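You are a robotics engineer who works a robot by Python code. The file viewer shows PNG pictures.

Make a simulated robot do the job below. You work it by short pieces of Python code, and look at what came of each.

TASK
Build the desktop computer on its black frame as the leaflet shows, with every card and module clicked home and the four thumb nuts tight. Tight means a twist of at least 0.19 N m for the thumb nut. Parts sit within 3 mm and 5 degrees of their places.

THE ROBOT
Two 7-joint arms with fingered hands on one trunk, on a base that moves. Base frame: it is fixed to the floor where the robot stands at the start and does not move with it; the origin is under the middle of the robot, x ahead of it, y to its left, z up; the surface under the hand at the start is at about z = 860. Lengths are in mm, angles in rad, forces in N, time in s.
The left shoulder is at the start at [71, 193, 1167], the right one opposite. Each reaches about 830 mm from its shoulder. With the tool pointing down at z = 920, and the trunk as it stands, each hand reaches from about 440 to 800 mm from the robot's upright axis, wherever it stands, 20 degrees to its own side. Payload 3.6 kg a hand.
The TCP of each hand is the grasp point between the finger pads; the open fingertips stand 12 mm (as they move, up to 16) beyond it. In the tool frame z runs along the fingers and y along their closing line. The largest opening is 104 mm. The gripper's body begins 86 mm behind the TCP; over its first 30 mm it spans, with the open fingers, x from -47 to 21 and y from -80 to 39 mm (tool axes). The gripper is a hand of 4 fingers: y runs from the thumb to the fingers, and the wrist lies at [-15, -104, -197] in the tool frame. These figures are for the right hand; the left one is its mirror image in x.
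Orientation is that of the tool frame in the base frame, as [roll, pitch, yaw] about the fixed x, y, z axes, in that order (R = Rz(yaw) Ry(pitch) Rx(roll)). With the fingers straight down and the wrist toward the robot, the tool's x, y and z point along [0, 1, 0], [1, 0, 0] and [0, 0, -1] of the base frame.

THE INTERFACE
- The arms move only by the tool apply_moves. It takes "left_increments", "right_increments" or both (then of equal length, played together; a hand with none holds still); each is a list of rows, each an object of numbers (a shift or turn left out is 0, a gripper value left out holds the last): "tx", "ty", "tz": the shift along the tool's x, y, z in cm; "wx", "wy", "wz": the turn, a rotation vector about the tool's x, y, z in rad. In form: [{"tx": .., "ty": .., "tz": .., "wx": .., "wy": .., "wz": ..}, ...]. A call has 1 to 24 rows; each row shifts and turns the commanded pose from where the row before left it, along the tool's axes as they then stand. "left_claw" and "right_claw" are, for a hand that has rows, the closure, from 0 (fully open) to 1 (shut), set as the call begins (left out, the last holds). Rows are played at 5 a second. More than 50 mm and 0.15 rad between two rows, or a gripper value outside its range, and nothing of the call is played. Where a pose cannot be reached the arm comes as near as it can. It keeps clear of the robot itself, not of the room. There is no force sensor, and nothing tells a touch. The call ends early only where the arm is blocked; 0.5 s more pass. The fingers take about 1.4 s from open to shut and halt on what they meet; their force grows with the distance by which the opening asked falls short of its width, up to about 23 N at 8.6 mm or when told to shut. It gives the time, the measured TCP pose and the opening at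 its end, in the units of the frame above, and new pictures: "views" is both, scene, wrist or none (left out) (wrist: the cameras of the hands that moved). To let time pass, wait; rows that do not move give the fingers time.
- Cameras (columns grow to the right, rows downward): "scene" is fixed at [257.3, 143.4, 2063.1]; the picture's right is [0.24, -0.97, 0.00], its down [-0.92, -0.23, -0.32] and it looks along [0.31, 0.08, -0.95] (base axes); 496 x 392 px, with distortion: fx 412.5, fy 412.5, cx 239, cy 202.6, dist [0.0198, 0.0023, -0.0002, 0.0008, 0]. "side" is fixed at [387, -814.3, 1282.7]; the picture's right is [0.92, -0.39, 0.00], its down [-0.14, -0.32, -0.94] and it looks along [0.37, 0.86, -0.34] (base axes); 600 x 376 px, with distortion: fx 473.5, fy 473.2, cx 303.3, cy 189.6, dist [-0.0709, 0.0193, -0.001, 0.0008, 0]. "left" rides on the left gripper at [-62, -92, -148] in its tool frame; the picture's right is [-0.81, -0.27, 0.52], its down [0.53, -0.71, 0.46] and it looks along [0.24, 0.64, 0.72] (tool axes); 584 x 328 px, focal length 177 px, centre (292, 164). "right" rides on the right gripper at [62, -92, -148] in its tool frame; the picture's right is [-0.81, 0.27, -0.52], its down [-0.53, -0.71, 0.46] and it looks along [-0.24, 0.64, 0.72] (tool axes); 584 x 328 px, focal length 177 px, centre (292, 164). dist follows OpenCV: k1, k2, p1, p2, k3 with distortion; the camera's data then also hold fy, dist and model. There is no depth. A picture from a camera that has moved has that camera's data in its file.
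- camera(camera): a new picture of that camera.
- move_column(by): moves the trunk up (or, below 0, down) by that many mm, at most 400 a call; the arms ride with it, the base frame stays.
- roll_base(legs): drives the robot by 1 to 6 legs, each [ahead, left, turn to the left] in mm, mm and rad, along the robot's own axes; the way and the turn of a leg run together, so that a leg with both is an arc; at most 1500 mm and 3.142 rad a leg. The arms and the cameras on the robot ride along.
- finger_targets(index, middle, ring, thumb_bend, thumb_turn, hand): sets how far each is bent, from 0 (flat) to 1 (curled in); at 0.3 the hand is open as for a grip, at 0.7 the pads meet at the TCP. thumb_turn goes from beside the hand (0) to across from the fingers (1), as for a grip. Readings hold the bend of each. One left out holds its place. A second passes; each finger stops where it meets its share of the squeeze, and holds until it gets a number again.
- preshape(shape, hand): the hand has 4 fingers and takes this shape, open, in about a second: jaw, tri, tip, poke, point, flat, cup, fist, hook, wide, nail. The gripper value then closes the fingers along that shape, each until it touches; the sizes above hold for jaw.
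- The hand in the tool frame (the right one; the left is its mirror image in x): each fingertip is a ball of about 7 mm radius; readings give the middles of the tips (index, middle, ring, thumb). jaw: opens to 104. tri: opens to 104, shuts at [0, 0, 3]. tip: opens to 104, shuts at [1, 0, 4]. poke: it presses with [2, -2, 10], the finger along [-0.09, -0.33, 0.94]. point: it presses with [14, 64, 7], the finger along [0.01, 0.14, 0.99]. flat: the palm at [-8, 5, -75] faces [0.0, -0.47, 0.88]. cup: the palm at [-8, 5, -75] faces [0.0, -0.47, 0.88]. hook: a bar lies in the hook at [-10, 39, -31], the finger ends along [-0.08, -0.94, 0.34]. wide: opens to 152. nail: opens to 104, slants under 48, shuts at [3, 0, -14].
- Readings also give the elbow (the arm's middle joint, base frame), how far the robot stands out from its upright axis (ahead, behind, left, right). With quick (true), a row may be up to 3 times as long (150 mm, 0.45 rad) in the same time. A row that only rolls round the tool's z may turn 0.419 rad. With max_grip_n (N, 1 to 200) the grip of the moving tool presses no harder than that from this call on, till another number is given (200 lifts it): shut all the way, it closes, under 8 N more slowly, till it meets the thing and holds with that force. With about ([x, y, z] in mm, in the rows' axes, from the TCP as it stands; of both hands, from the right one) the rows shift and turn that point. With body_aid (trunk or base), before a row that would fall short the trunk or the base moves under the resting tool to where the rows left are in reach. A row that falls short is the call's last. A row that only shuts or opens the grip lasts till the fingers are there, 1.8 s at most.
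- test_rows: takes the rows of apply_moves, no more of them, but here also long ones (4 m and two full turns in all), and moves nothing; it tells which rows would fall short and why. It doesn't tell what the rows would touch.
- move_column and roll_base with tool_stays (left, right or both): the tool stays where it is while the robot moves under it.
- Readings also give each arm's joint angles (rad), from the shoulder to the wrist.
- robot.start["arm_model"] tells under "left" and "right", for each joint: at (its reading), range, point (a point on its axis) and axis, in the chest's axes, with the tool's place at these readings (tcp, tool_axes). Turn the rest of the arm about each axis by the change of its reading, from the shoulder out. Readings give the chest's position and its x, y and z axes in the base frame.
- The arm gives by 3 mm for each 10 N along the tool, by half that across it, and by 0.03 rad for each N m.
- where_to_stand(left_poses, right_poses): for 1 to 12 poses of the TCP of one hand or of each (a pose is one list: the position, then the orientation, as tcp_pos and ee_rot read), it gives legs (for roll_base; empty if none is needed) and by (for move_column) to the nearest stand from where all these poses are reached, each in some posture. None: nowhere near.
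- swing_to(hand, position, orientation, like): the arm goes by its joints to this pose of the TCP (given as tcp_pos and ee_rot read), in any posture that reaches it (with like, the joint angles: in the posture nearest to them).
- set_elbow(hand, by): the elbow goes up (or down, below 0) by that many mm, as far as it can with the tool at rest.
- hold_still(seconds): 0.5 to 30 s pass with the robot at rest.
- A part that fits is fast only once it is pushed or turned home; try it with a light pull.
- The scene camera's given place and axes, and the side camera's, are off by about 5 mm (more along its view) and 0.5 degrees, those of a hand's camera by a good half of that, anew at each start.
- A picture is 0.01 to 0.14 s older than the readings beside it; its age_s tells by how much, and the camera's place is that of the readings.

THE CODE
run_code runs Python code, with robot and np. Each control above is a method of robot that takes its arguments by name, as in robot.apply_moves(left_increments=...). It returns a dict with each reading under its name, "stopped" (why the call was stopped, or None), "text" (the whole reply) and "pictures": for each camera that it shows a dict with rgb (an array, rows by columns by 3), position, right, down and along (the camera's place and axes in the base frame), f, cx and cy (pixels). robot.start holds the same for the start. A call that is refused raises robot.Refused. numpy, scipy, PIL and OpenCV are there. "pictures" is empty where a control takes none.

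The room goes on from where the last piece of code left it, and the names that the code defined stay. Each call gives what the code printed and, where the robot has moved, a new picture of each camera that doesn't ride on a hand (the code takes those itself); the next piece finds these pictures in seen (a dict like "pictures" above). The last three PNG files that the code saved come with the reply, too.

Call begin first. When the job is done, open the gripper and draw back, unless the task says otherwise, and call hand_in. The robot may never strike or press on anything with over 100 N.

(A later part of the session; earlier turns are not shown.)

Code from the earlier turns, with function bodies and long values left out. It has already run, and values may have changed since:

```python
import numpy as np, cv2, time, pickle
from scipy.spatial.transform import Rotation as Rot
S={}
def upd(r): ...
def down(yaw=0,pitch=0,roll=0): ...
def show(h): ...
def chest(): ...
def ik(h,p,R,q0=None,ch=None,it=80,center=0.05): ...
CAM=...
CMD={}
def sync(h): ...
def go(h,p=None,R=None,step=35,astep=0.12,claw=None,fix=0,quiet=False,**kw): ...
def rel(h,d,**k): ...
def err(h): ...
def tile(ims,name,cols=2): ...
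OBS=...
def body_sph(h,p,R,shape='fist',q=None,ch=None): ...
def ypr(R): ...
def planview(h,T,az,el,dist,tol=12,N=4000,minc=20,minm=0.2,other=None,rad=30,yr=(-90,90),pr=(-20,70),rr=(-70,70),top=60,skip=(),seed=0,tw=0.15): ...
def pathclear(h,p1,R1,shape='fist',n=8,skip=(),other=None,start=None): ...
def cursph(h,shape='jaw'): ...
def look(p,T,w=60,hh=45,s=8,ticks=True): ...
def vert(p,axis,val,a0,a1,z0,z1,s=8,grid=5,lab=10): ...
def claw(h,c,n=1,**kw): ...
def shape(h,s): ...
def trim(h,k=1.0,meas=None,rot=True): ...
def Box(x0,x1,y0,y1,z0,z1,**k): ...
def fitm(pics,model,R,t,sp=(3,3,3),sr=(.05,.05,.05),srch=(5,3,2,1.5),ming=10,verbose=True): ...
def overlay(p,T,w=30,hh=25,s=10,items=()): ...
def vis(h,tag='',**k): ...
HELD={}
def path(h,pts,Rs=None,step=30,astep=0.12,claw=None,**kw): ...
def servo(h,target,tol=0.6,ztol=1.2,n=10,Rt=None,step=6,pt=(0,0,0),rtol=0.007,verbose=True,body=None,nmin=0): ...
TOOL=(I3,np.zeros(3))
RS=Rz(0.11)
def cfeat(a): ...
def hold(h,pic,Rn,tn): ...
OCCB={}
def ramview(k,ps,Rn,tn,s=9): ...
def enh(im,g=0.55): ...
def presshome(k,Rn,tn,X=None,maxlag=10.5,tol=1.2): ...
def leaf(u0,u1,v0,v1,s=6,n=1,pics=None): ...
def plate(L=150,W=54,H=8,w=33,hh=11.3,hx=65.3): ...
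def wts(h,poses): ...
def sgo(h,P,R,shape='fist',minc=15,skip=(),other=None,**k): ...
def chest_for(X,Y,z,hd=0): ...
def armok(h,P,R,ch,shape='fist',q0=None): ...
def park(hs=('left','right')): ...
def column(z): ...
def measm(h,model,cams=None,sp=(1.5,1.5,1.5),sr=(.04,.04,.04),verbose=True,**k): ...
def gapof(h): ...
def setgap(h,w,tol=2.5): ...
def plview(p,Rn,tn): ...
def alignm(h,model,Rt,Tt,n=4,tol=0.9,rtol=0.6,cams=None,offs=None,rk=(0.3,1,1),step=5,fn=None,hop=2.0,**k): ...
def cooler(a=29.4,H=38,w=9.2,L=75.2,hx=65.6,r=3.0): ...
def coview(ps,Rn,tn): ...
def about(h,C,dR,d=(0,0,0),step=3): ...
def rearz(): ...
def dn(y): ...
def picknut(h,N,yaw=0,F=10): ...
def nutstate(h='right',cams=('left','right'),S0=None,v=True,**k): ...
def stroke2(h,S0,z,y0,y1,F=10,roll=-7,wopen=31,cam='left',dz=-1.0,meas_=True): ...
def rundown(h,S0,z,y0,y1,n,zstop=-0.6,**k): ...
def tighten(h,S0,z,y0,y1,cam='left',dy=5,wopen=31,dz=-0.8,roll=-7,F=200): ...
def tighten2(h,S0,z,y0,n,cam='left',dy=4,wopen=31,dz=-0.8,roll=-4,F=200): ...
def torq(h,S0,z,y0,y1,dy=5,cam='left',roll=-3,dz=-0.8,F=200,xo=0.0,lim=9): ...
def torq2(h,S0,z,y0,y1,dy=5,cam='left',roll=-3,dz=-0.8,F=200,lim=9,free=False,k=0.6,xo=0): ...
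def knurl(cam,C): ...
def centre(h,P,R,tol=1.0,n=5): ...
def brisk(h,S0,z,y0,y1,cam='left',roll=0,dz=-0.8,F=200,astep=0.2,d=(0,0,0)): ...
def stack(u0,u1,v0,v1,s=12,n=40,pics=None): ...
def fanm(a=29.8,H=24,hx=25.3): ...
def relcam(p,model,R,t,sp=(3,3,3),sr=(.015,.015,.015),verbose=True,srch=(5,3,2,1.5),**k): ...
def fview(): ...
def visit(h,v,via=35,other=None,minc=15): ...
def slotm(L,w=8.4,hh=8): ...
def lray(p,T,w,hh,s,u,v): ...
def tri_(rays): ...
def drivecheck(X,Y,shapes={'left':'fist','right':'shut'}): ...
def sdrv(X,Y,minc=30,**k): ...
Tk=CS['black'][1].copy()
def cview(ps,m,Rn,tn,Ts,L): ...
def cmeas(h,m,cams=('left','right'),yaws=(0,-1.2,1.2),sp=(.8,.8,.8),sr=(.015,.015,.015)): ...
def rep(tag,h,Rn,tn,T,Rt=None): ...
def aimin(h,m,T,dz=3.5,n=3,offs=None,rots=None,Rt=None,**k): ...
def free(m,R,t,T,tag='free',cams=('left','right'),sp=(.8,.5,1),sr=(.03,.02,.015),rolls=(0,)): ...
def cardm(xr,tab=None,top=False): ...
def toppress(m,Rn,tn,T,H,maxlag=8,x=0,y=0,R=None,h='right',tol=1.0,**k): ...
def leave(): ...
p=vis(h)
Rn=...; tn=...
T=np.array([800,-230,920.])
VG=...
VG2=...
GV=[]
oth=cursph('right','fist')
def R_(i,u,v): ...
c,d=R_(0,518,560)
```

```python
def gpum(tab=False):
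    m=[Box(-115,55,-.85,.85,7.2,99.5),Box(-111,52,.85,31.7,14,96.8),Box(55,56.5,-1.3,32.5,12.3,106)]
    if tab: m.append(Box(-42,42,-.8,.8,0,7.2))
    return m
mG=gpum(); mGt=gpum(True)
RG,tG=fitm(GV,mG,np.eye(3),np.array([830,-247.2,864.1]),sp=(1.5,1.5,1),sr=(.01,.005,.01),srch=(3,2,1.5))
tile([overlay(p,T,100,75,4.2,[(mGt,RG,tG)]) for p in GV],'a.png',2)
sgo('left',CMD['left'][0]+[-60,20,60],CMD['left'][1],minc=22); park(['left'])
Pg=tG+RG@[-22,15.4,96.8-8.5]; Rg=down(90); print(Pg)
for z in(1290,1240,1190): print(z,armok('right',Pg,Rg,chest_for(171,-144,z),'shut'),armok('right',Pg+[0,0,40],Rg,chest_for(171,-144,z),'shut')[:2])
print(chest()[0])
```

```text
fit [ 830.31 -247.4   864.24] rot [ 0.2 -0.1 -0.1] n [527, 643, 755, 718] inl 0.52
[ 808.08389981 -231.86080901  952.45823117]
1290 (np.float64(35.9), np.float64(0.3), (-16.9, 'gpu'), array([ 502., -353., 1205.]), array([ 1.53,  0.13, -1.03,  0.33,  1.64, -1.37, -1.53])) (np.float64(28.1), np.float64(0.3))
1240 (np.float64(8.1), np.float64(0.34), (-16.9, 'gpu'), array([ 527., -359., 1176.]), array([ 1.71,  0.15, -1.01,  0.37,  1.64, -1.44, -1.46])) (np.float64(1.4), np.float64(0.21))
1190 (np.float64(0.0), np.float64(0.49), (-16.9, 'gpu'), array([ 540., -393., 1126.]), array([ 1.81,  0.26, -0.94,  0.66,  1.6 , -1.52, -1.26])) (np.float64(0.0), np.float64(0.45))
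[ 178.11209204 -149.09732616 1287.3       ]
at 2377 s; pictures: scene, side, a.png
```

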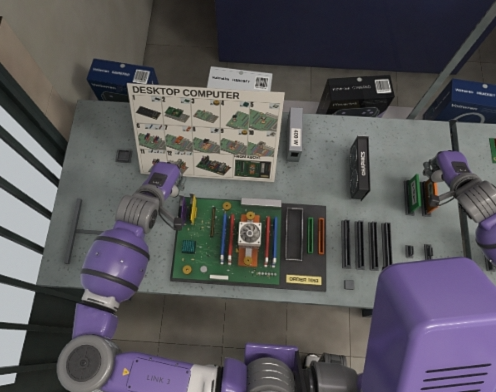

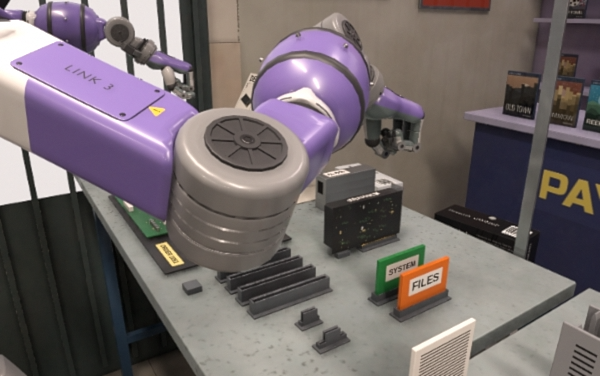

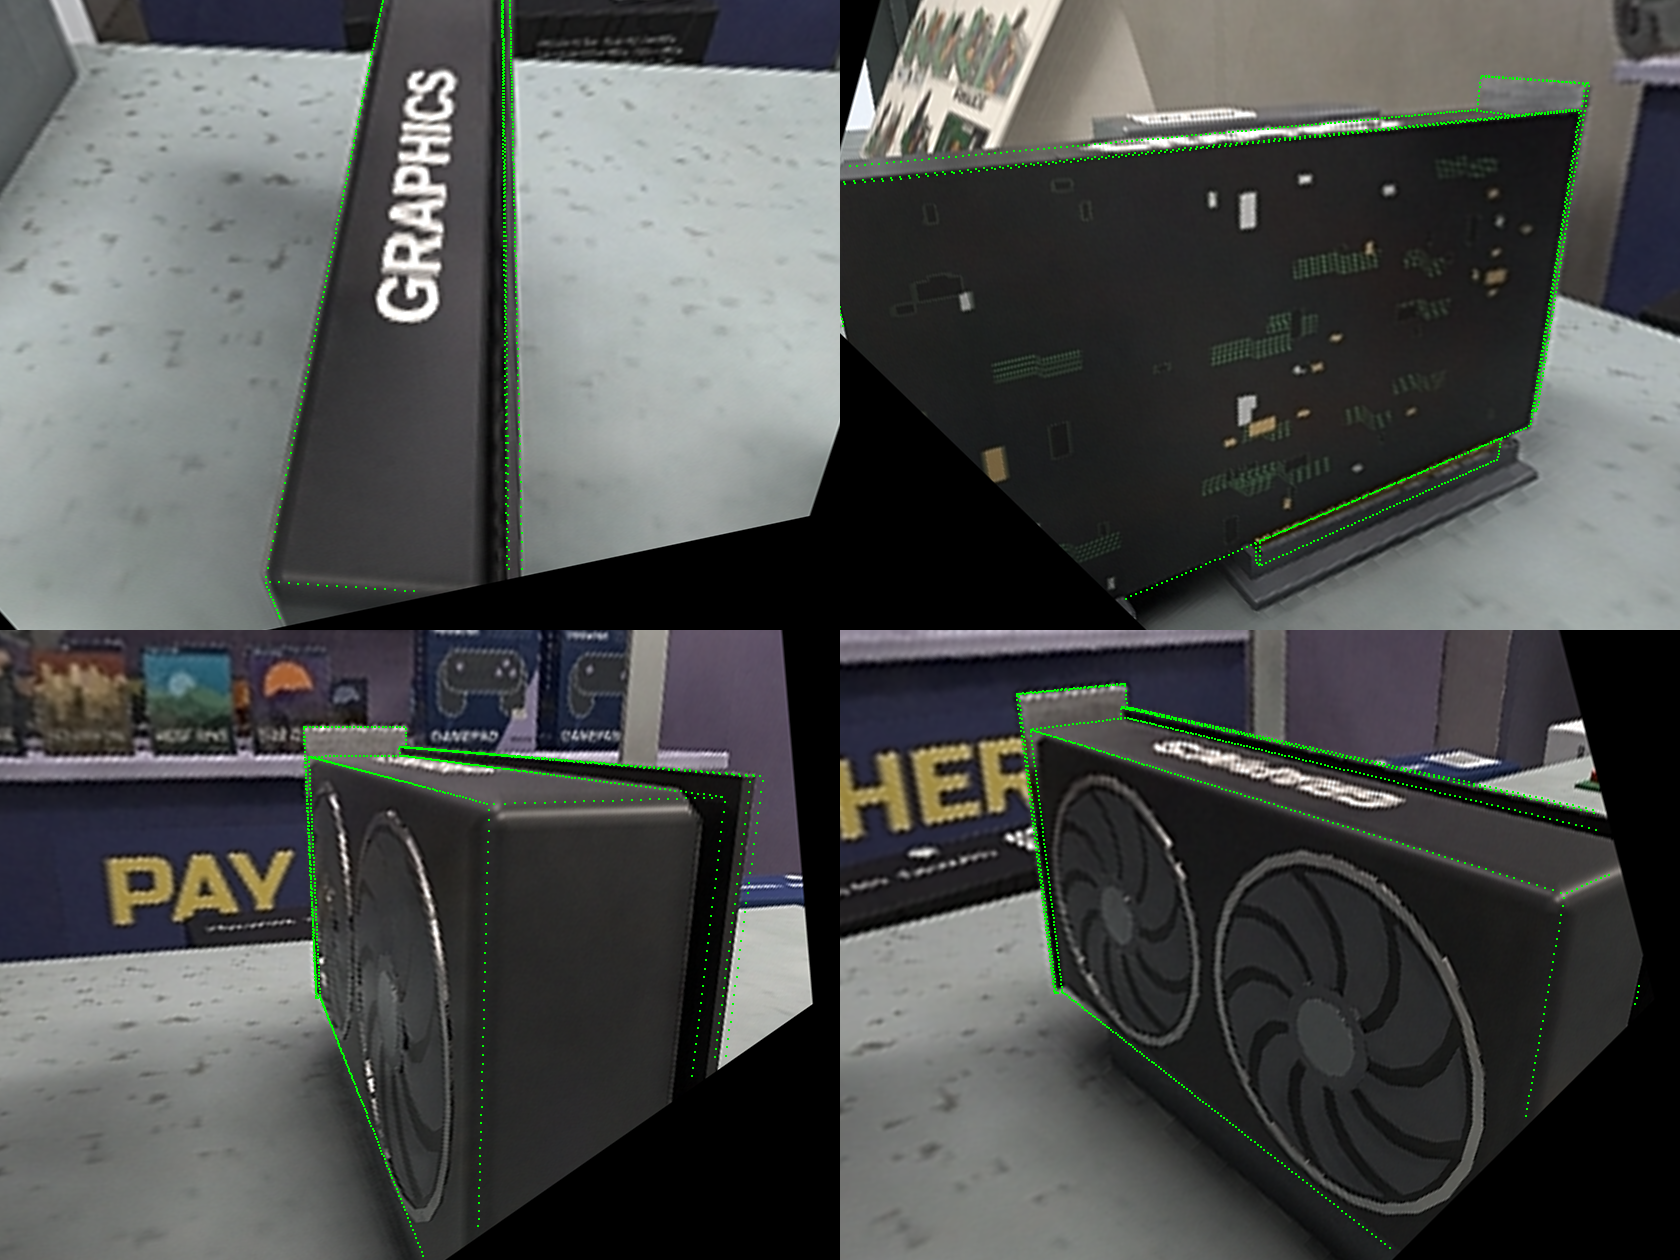

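```python
column(1190)
h='right'; oth=cursph('left','fist')
print(sgo(h,np.array([720,-260,1060.]),down(60),'fist',minc=25,other=oth))
print(sgo(h,Pg+[-20,0,85],Rg,'jaw',minc=25,other=oth))
shape(h,'tri'); setgap(h,56)
print(sgo(h,Pg+[0,0,42],Rg,'shut',minc=5,other=oth,step=15)); trim(h,.6)
p=vis(h); print(p['n']); RG2,tG2=fitm([p],mG,RG,tG,sp=(1.5,1.5,.5),sr=(.004,.004,.01),srch=(3,2,1.5))
show(h)
tile([overlay(p,tG+[-30,10,60],95,70,5,[(mG,RG2,tG2)])],'a.png',1)
```

```text
chest [ 218. -148. 1187.]
Traceback (most recent call last):
  File "code291", line 3, in <module>
    print(sgo(h,np.array([720,-260,1060.]),down(60),'fist',minc=25,other=oth))
          ~~~^^^^^^^^^^^^^^^^^^^^^^^^^^^^^^^^^^^^^^^^^^^^^^^^^^^^^^^^^^^^^^^^
  File "code165", line 4, in sgo
    if c[0][0]<minc or c[2]>1.0 or c[1]<0.08: raise RuntimeError(('no way',h,c))
                                              ^^^^^^^^^^^^^^^^^^^^^^^^^^^^^^^^^^
RuntimeError: ('no way', 'right', ((21.9, 'next'), np.float64(0.46), np.float64(0.0)))
at 2380 s; pictures: scene, side
```

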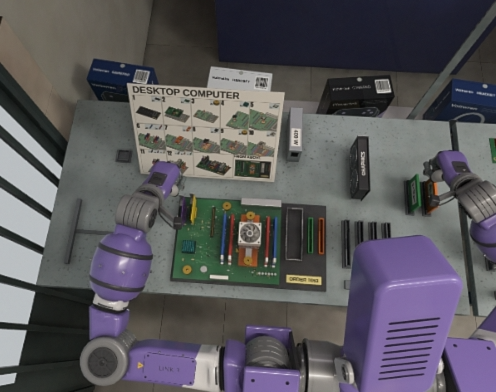

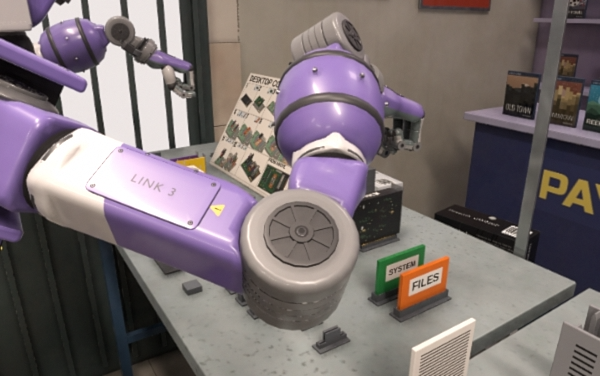

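```python
show('right'); show('left')
upd(robot.set_elbow(hand='right',by=120)); sync('right'); show('right')
print(pathclear(h,np.array([720,-260,1060.]),down(60),'fist',other=oth))
```

```text
right pos [ 731.4 -372.5 1069.2] ypr [-0.1 10.2 -0. ] w 0.0 q [1.518, 0.873, -0.651, 2.026, 0.813, -1.592, 0.754] elb [ 431. -570. 1089.] t 2380.1
left pos [ 649.6  284.8 1080.9] ypr [-10.   10.5  -0.2] w 0.1 q [2.569, 1.66, -1.798, 1.866, 1.578, -1.038, 0.052] elb [ 244.  357. 1173.] t 2380.1
right pos [ 731.9 -371.5 1067.1] ypr [-0.2 10.1  0. ] w 0.0 q [2.185, 1.079, -1.52, 2.025, 1.019, -1.23, 1.033] elb [ 404. -602. 1202.] t 2381.8
((97.0, 'gpu'), np.float64(0.51), np.float64(0.0))
at 2382 s; pictures: scene, side
```

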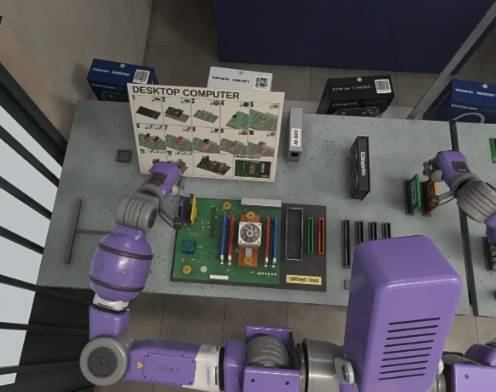

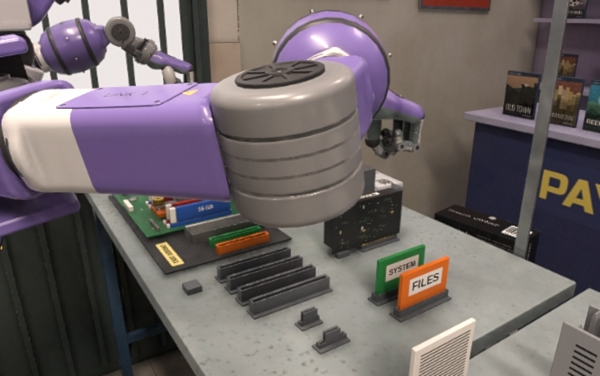

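```python
print(sgo(h,np.array([720,-260,1060.]),down(60),'fist',minc=25,other=oth))
print(sgo(h,Pg+[-20,0,85],Rg,'jaw',minc=25,other=oth))
shape(h,'tri'); setgap(h,56)
print(sgo(h,Pg+[0,0,42],Rg,'shut',minc=5,other=oth,step=15)); trim(h,.6)
p=vis(h); print(p['n']); RG2,tG2=fitm([p],mG,RG,tG,sp=(1.5,1.5,.5),sr=(.004,.004,.01),srch=(3,2,1.5))
show(h)
tile([overlay(p,tG+[-30,10,60],95,70,5,[(mG,RG2,tG2)])],'a.png',1)
```

```text
((97.0, 'gpu'), np.float64(0.51), np.float64(0.0))
((64.4, 'gpu'), np.float64(0.56), np.float64(0.0))
gap 58.1 56.3; ((10.5, 'gpu'), np.float64(0.56), np.float64(0.0))
14
fit [ 829.97 -247.28  863.94] rot [-0.2 -0.2 -0. ] n [563] inl 0.52
right pos [ 808.6 -232.3  995.7] ypr [90.3  0.3 -0.1] w 56.3 q [2.012, 0.291, -1.34, 0.644, 1.984, -1.456, -1.248] elb [ 541. -406. 1170.] t 2389.6
at 2390 s; pictures: scene, side, a.png
```

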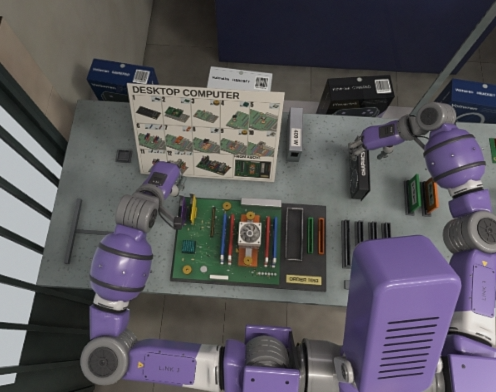

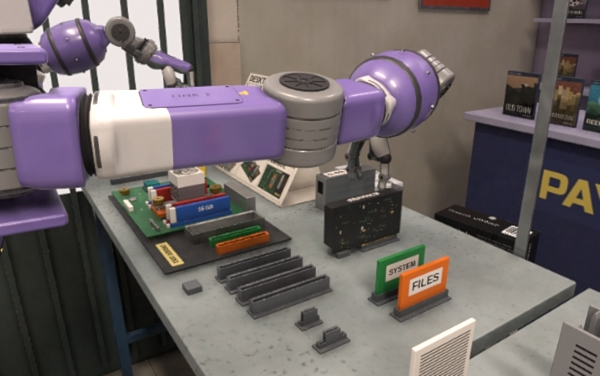

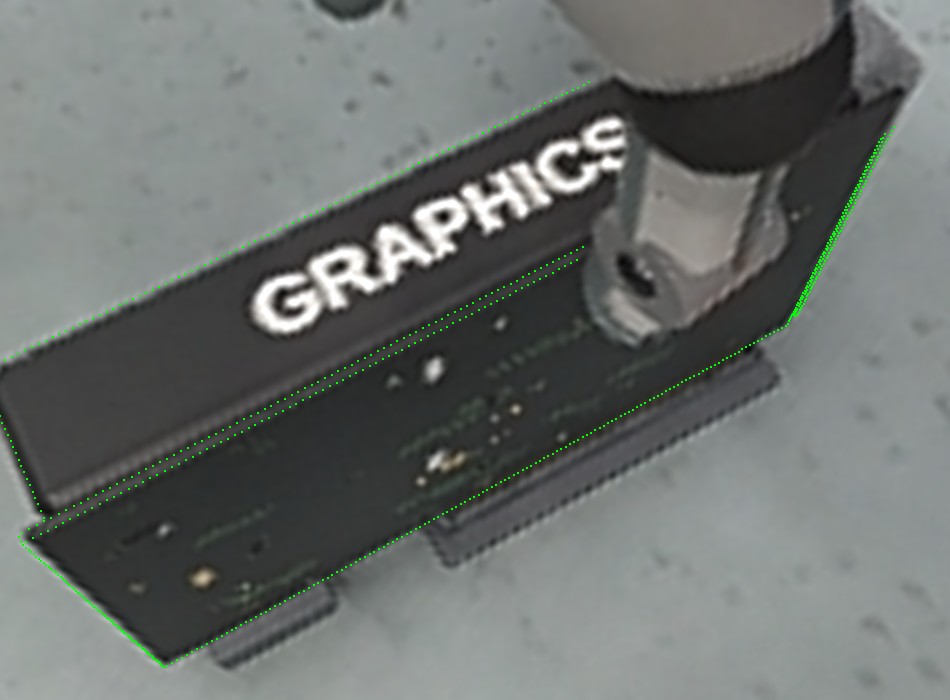

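```python
Pg=tG2+RG2@[-22,15.6,96.8-9]; Rg=down(90)
go(h,Pg+[0,0,4],Rg,step=8,quiet=True)
p2=servo(h,Pg,body=TOOL,Rt=Rg,tol=1.2,ztol=1.2,n=3,rtol=0.012)
claw(h,1,max_grip_n=14); upd(robot.hold_still(seconds=0.6)); p2=vis(h)
print('w',S[h+'_width'],S[h+'_fingertips'],err(h))
Rn,tn=fitm([p2],mG,RG2,tG2,sp=(1.5,1.5,.5),sr=(.01,.004,.01),srch=(3,2,1.5)); hold(h,p2,Rn,tn); print(HELD[h][1])
a=overlay(p2,tG+[-30,10,60],95,70,4.5,[(mG,Rn,tn)])
rel(h,[0,0,5],step=2,quiet=True); upd(robot.hold_still(seconds=0.8))
Rn,tn,ps=measm(h,mG,sp=(1.5,1.5,1.5),sr=(.02,.02,.02),srch=(3,2,1.5)); print(HELD[h][1],err(h),S[h+'_fingertips'])
tile([a,overlay(ps[h],tG+[-30,10,60],95,70,4.5,[(mG,Rn,tn)])],'a.png',2)
```

```text
servo 3 [-0.8 -1.7  3.1] [-0.  -1.4  2.2] [0.2 0.3 0. ] rot [ 3. -1. -6.]
w 27.7 [[8.9, 20.4, 4.1], [-7.4, 20.7, 4.7], [-25.9, -7.1, -62.8], [-0.5, -24.2, 2.9]] [-0.3 -0.9 -0.6 -1.3  0.5  0.4]
fit [ 830.28 -247.21  863.46] rot [-0.3 -0.2  0. ] n [553] inl 0.52
[-22.16873374 -16.19198856  88.13929541]
fit [ 831.25 -246.81  866.39] rot [-0.6 -0.8  0.3] n [562] inl 0.67
[-21.43477045 -16.53114996  89.19347304] [ 0.9 -0.6 -1.1  0.7  0.4  2.4] [[8.9, 20.4, 4.1], [-7.4, 20.7, 4.7], [-25.2, -4.9, -65.9], [-0.5, -24.2, 2.9]]
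at 2396 s; pictures: scene, side, a.png
```

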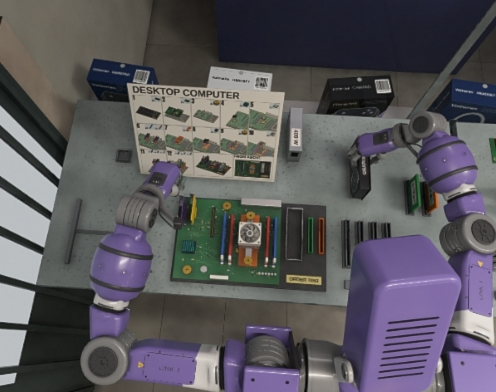

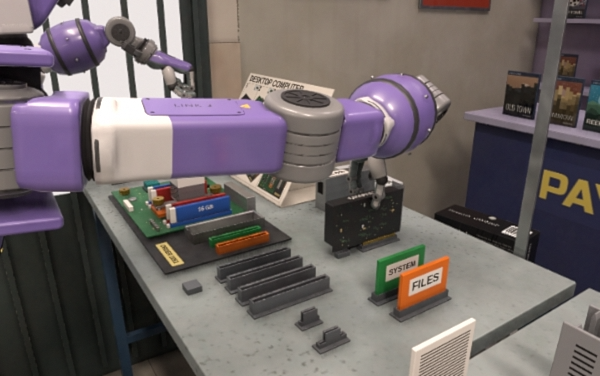

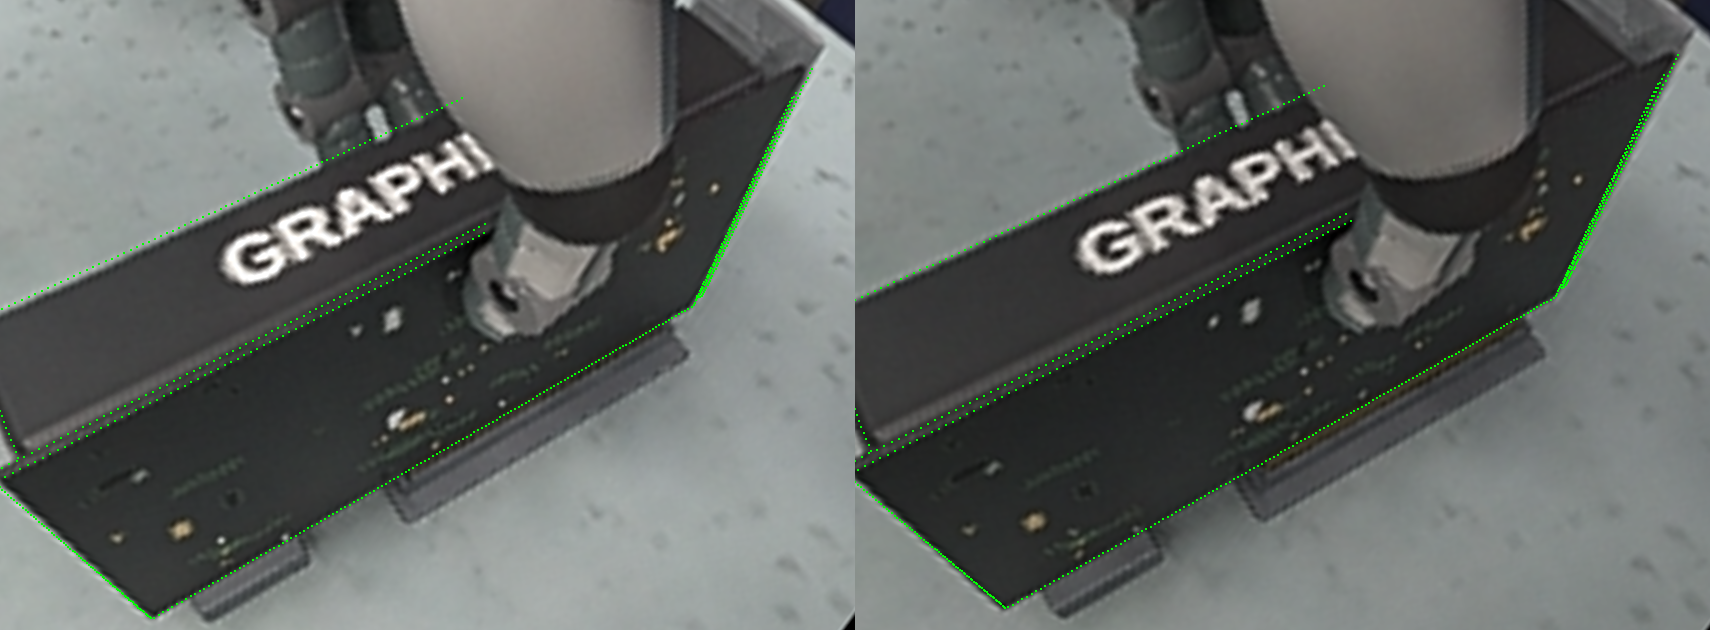

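```python
rel(h,[0,0,25],step=5,quiet=True)
def inhand(h): Ri,ti=HELD[h]; return ti.round(1),Rot.from_matrix(down(90)@Ri).as_rotvec(degrees=True).round(1)
for i in range(3):
    Rn,tn,ps=measm(h,mGt,sp=(1.5,1.5,1.5),sr=(.02,.02,.02),srch=(3,2,1.5),verbose=False); print(inhand(h),S[h+'_fingertips'],S['time'] if 'time' in S else '')
    upd(robot.hold_still(seconds=2))
tile([overlay(ps[h],tn+[-30,10,60],95,70,5,[(mGt,Rn,tn)])],'a.png',1)
```

```text
(array([-24.2, -17.5,  88.9]), array([-0.2, -1.6, -0.5])) [[8.9, 20.4, 4.1], [-7.4, 20.7, 4.7], [-25.2, -4.9, -65.9], [0.9, -23.9, 2.8]] 
(array([-24.9, -17.4,  88.3]), array([ 0.1, -2.1, -0.2])) [[8.9, 20.4, 4.1], [-7.4, 20.7, 4.7], [-25.2, -4.9, -65.9], [0.9, -23.9, 2.8]] 
(array([-25. , -17.5,  88.3]), array([ 0.1, -2.2, -0.3])) [[8.9, 20.4, 4.1], [-7.4, 20.7, 4.7], [-25.2, -4.9, -65.9], [0.9, -23.9, 2.8]]
at 2404 s; pictures: scene, side, a.png
```

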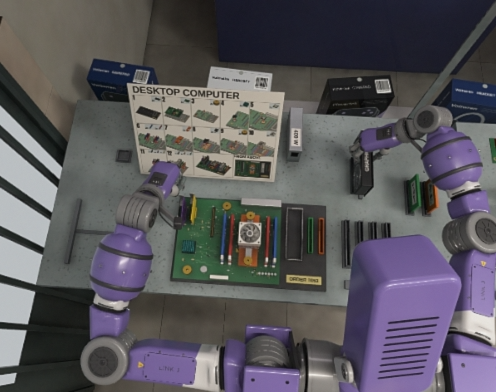

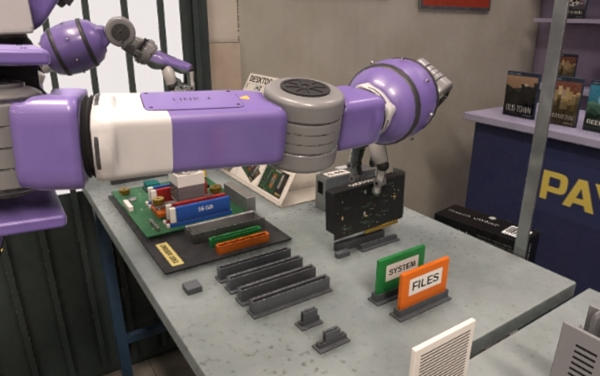

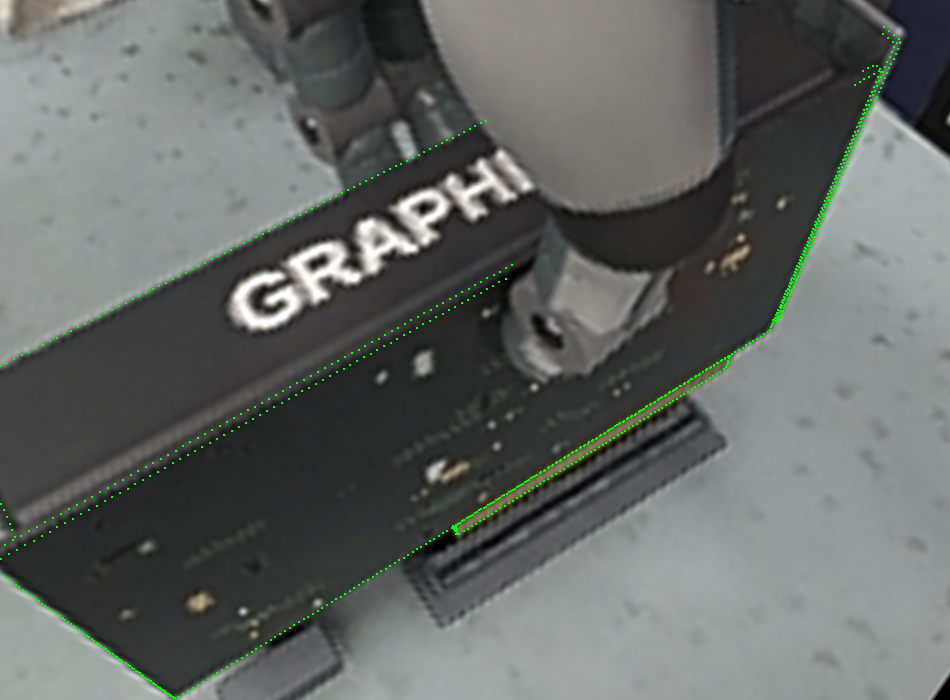

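```python
OBS['gpu']=(720,884,-256,-210,860,880)
print(sgo(h,np.array([760,-232,1030.]),Rg,'shut',minc=15,other=oth,step=15))
print(sgo(h,np.array([640,-232,1090.]),Rg,'shut',minc=15,other=oth,step=20))
column(1290)
Rn,tn,ps=measm(h,mGt,sp=(1.5,1.5,1.5),sr=(.02,.03,.02),srch=(3,2,1.5),verbose=False); print(inhand(h),S[h+'_fingertips']); show('left'); show('right')
print(drivecheck(125,70))
```

```text
((95.5, 'gpu'), np.float64(0.6), np.float64(0.0))
((130.7, 'next'), np.float64(0.63), np.float64(0.0))
chest [ 176. -149. 1290.]
(array([-26.5, -15.9,  87.8]), array([-0.2, -2.7, -0.6])) [[8.5, 20.1, 3.5], [-7.4, 20.7, 4.7], [-25.2, -4.9, -65.9], [0.9, -23.9, 2.8]]
left pos [ 651.2  284.7 1080.2] ypr [-10.1  10.2  -0.1] w 0.1 q [2.213, 1.557, -2.066, 1.763, 1.522, -0.651, 0.054] elb [ 231.  354. 1283.] t 2409.0
right pos [ 639.2 -234.  1085.9] ypr [90.  -0.4  0.3] w 27.5 q [1.765, 0.747, -1.503, 1.602, 1.988, -1.141, -0.812] elb [ 439. -531. 1275.] t 2409.0
[(103.8, 'wall'), (123.0, 'cooler')]
at 2409 s; pictures: scene, side
```

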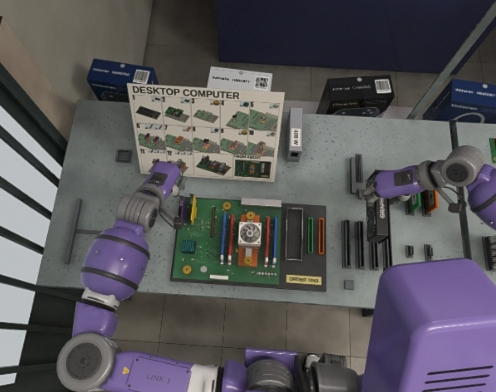

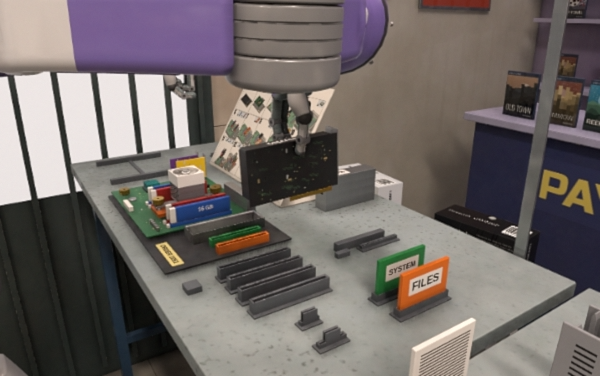

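```python
sdrv(110,45)
print(sgo(h,np.array([591,212,1088.]),Rg,'shut',minc=15,other=cursph('left','fist'),step=20))
OBS['gpuin']=(498,674,195,232,880,1010)
Ph=Tk+[-25,16,84]
othr=body_sph(h,Ph,Rg,'shut',ik(h,Ph,Rg)['q'])
VL=[]
for az,el,d,tol in[(187,18,(120,190),4),(187,28,(120,190),4),(170,12,(120,190),8)]:
    v=planview('left',[565,197,895],az,el,d,rad=28,minc=18,N=9000,yr=(-115,70),other=othr,tol=tol,pr=(-10,80)); VL.append(v)
    if v: print(pathclear('left',*v,other=cursph('right','shut')),(v[0]+v[1]@CAM['left']['c']).round(0))
```

```text
drive clear [(128.8, 'wall'), (136.9, 'cooler')]
base [108.7  39.4  -0.2]
((107.2, 'cooler'), np.float64(0.45), np.float64(0.0))
view left res 1.81 [542. 304. 986.] [19.8 72.9  5.3] q [ 0.38  0.81 -1.07  1.92 -1.43 -1.56  1.87] clear (18.3, 'gpuin')
((18.3, 'gpuin'), np.float64(0.26), np.float64(0.0)) [414. 178. 940.]
view left res 1.81 [552. 330. 928.] [25.5 46.2  6.8] q [ 0.51  0.88 -1.1   2.02 -0.82 -1.56  1.71] clear (19.4, 'pur')
((19.4, 'pur'), np.float64(0.3), np.float64(0.0)) [437. 188. 959.]
view left res 1.78 [576. 334. 960.] [-18.6  50.9  41.2] q [ 1.12  1.03 -1.88  1.97 -0.93 -1.56  1.75] clear (21.3, 'pur')
((21.3, 'pur'), np.float64(0.34), np.float64(0.0)) [423. 234. 933.]
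at 2415 s; pictures: scene, side
```

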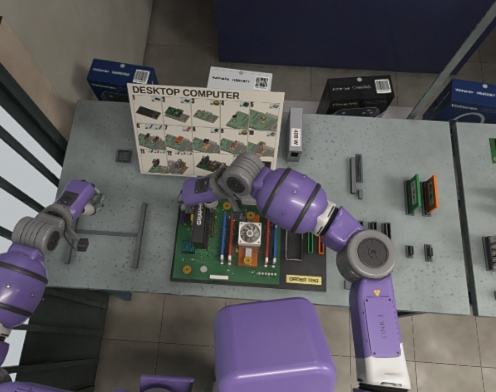

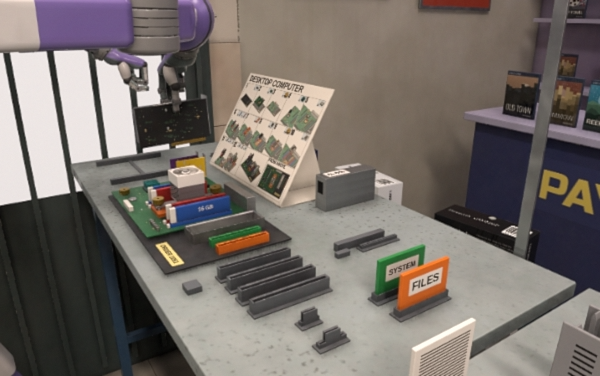

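```python
Rn,tn,ps=measm(h,mGt,sp=(1.5,1.5,1.5),sr=(.02,.03,.02),srch=(3,2,1.5),verbose=False); rep('high',h,Rn,tn,Tk); print(inhand(h),ps[h]['n'])
Ri,ti=HELD[h]; Rc=RS@Ri.T; off=ps[h]['tool'][0]-CMD[h][0]; print(ypr(Rc),off)
go(h,Tk+[0,0,60]-Rc@ti-off,Rc,step=12,quiet=True)
Rn,tn,ps=measm(h,mGt,sp=(1.5,1.5,1.5),sr=(.02,.03,.02),srch=(3,2,1.5),verbose=False); b,rv=rep('mid',h,Rn,tn,Tk)
assert abs(b[1])<6 and abs(b[0])<8
rel(h,[-b[0],-b[1],25-b[2]],step=10,quiet=True)
Rn,tn,ps=measm(h,mGt,sp=(1.5,1.5,1.5),sr=(.02,.03,.02),srch=(3,2,1.5),verbose=False); b,rv=rep('low',h,Rn,tn,Tk)
OBS['gpuin']=(498,674,195,232,880,1020)
oth=cursph('right','shut'); vl=(VL[0][0]+[-8,2,0],VL[0][1])
print(pathclear('left',vl[0]+[-20,70,30],vl[1],other=oth), pathclear('left',*vl,other=oth,start=(vl[0]+[-20,70,30],vl[1])))
tile([overlay(ps[h],Tk+[-30,10,50],100,75,5,[(mGt,Rn,tn),(slotm(91.3),RS,Tk)])],'a.png',1)
```

```text
high [  2.5  -1.1 112.1] rot [-0.4 -2.5 -0.5] sc 0.53 tool [-27.  -16.4  88.2] err [ 1.1  3.  -0.7]
(array([-27. , -16.4,  88.2]), array([-0.3, -2.8, -0.2])) 81
[90.3  0.3  2.8] [ 1.1563937   1.61867695 -0.02672881]
mid [ 0.2 -2.2 58.4] rot [ 0.3 -0.5 -0.1] sc 0.53 tool [-29.2 -15.5  88.5] err [ 0.4  0.7 -1.9]
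low [ 0.2 -0.3 26.1] rot [ 0.2 -0.5 -0.3] sc 0.53 tool [-28.  -16.6  88.5] err [1.3 0.9 0.1]
((72.8, 'frame'), np.float64(0.24), np.float64(0.0)) ((22.2, 'gpuin'), np.float64(0.3), np.float64(0.0))
at 2417 s; pictures: scene, side, a.png
```

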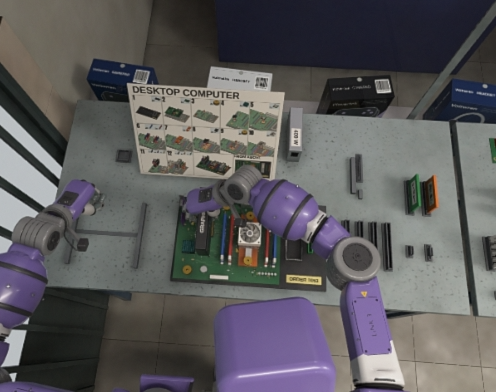

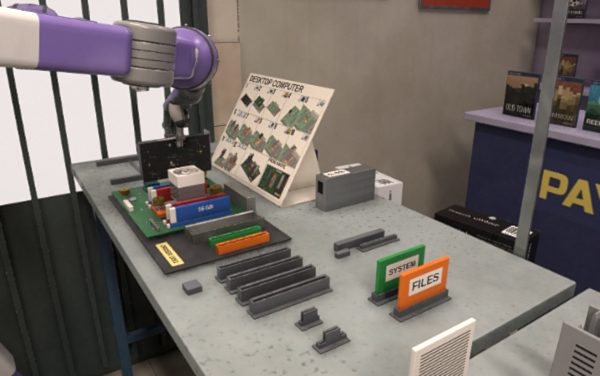

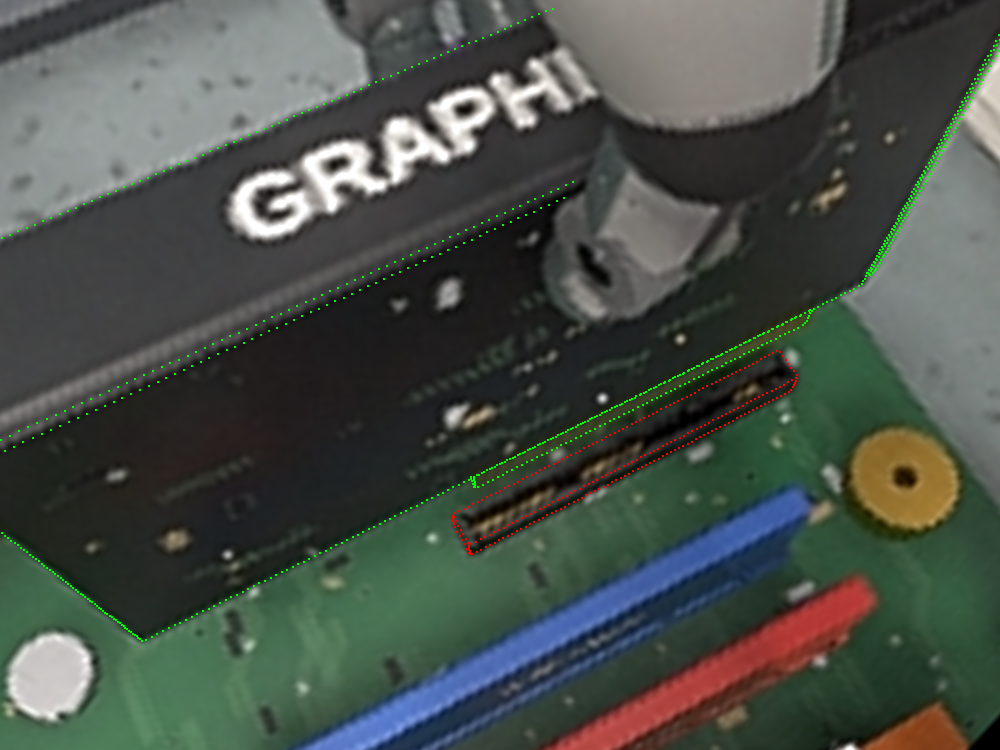

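```python
print(sgo('left',vl[0]+[-20,70,30],vl[1],other=oth,minc=22)); print(sgo('left',*vl,other=oth,minc=18,step=12)); show('left')
Rn,tn,ps=cmeas(h,mGt,sp=(1,1,1.5),sr=(.015,.015,.015),yaws=(0,-.7,.7)); rep('hov',h,Rn,tn,Tk); print(ps['left']['n'],ps['right']['n'])
def gview(ps,Rn,tn): 
    it=[(mGt,Rn,tn),(slotm(91.3),RS,Tk)]
    return [overlay(ps['left'],Tk+[-60,5,25],45,50,8,it),overlay(ps['right'],Tk+[-20,0,15],85,65,6,it)]
tile(gview(ps,Rn,tn),'a.png',2)
```

```text
((72.8, 'frame'), np.float64(0.24), np.float64(0.0))
((22.2, 'gpuin'), np.float64(0.43), np.float64(0.0))
left pos [533.5 305.4 988.1] ypr [20.  72.8  5.3] w 0.1 q [1.009, 0.871, -1.892, 1.937, -1.119, -2.009, 2.007] elb [ 285.  455. 1120.] t 2422.1
hov [ 0.9 -0.3 26. ] rot [ 0.2 -1.  -0.5] sc 0.61 tool [-29.4 -16.6  88.1] err [ 0.5  0.8 -0.1]
92 28
at 2422 s; pictures: scene, side
```

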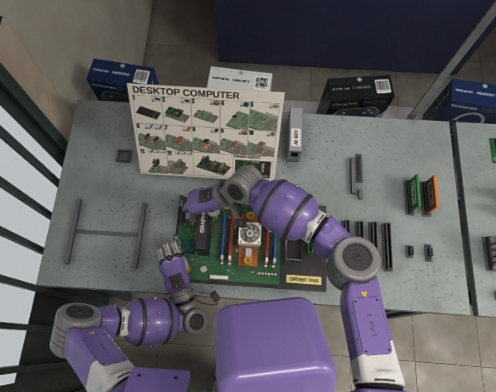

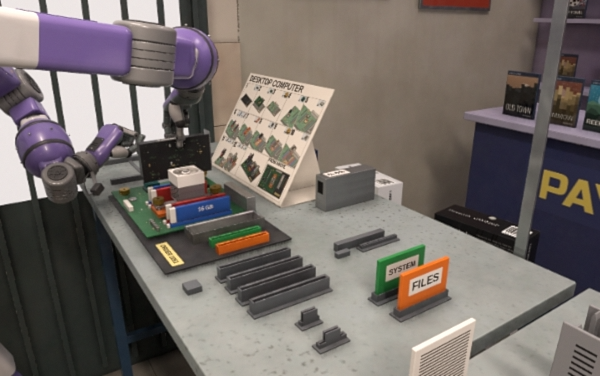

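```python
def gview(ps,Rn,tn): 
    it=[(mGt,Rn,tn),(slotm(91.3),RS,Tk)]
    return [overlay(ps['left'],Tk+[-60,5,20],40,45,9,it),overlay(ps['right'],Tk+[-10,0,10],72,55,6,it)]
offs=[];rots=[]
pc,Rc,Rn,tn,ps=aimin(h,mGt,Tk,dz=4.5,n=3,offs=offs,rots=rots,yaws=(0,-.7,.7))
tile(gview(ps,Rn,tn),'a.png',2)
```

```text
hov [ 1.3 -0.9 27. ] rot [-0.1 -0.5  0.1] sc 0.69 tool [-29.8 -17.3  87.1] err [ 0.5  0.8 -0.1]
 hov [0.3 0.3 5.8] rot [-0.3 -0.8  0.1] sc 0.64 tool [-29.1 -17.6  87.4] err [0.7 1.5 0.6]
 hov [-0.6  0.3  4.6] rot [ 0.2 -0.1  0. ] sc 0.63 tool [-29.  -16.3  87.7] err [0.5 1.3 0.4]
 hov [-0.3 -0.5  4.1] rot [ 0.2 -0.1  0. ] sc 0.63 tool [-29.4 -17.9  87.8] err [-0.2  1.5 -0.3]
at 2424 s; pictures: scene, side, a.png
```

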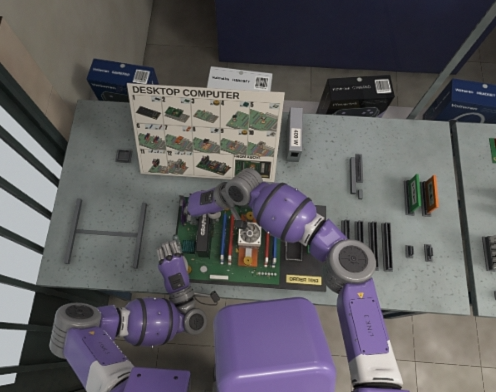

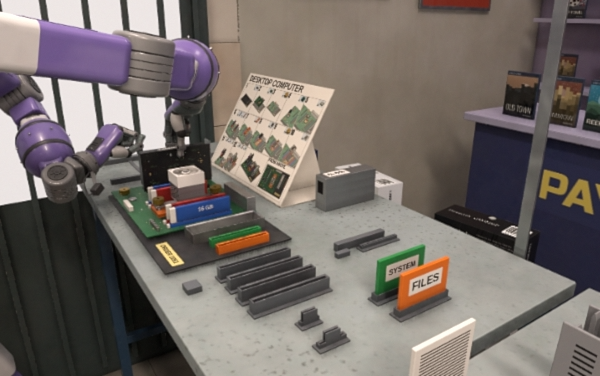

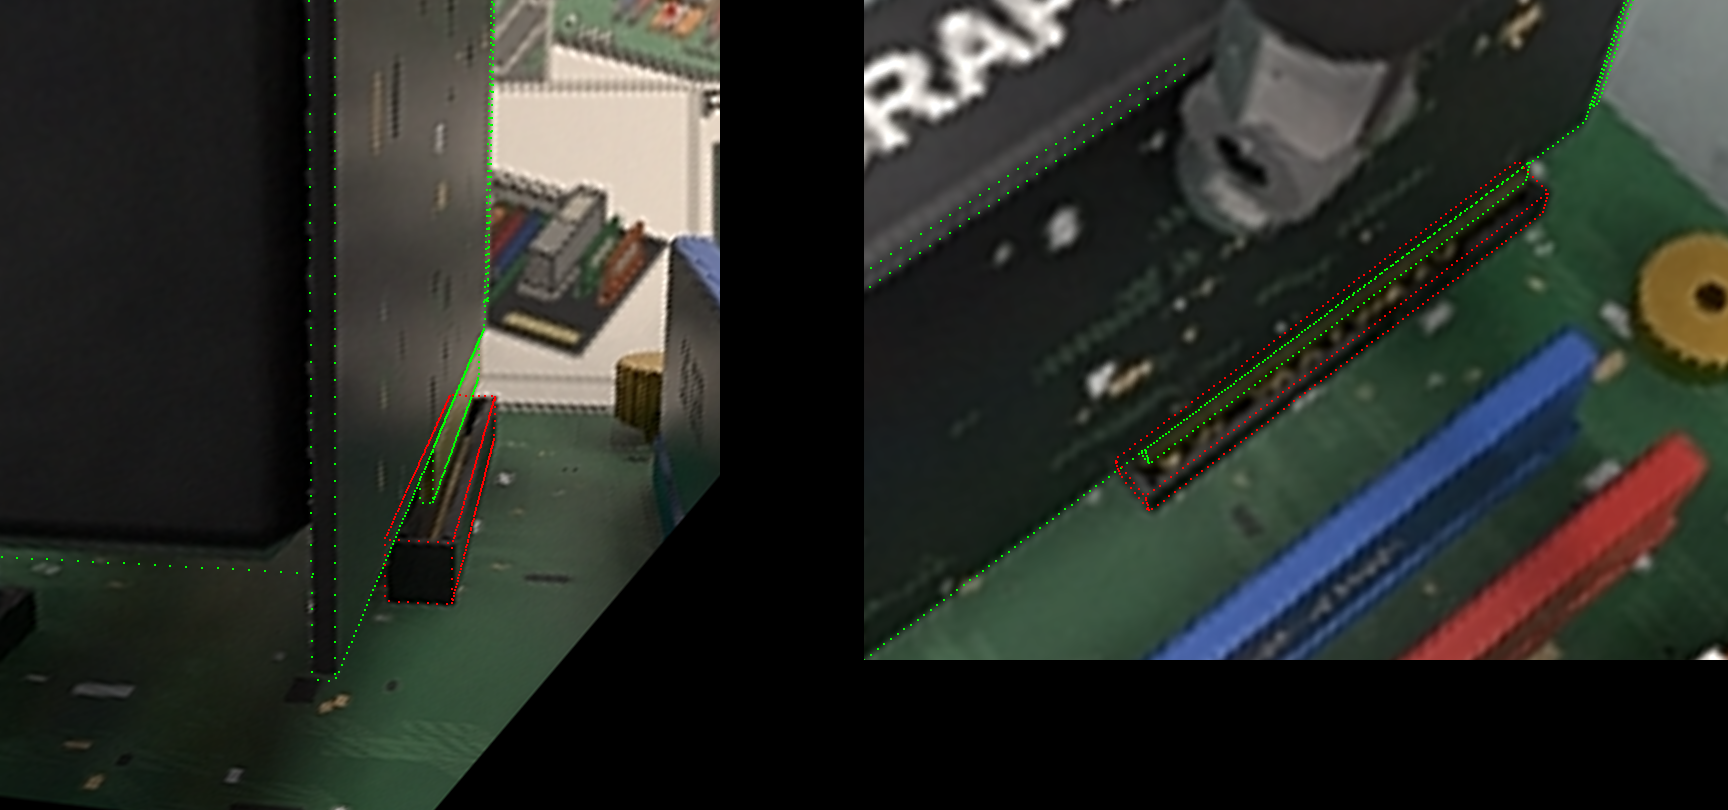

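```python
def gpum(tab=False):
    m=[Box(-115,55,-.85,.85,7.2,99.5),Box(-111,52,3,31.5,15.8,96.8),Box(55,56.5,-1.3,32.5,12.3,106)]
    if tab: m.append(Box(-42,42,-.8,.8,0,7.2))
    return m
mG=gpum(); mGt=gpum(True)
path(h,[pc+[0,0,4],pc-[0,0,2.6]],[Rc,Rc],step=3)
Rn,tn,ps=cmeas(h,mG,yaws=(0,-.7,.7),sp=(.8,.8,1.5)); b,rv=rep('DIP',h,Rn,tn,Tk)
if b[2]<-1.2 and abs(b[1])<1:
    for i in range(4):
        rel(h,[0,0,-2],step=1.5,quiet=True); Rn,tn,ps=cmeas(h,mG,yaws=(0,-.7,.7),sp=(.8,.8,1.5)); b,rv=rep('push',h,Rn,tn,Tk)
        if abs(rv[0])>2 or abs(rv[1])>2 or err(h)[2]>3.5: break
tile(gview(ps,Rn,tn),'a.png',2); print(S[h+'_fingertips'])
```

```text
DIP [-1.1  1.7 -1.8] rot [0.2 0.2 0.2] sc 0.59 tool [-30.3 -17.5  87.4] err [-0.5  2.2  1.2]
[[7.9, 18.0, 3.6], [-8.6, 17.6, 4.5], [-24.5, -4.1, -66.4], [0.1, -22.3, 3.8]]
at 2426 s; pictures: scene, side, a.png
```

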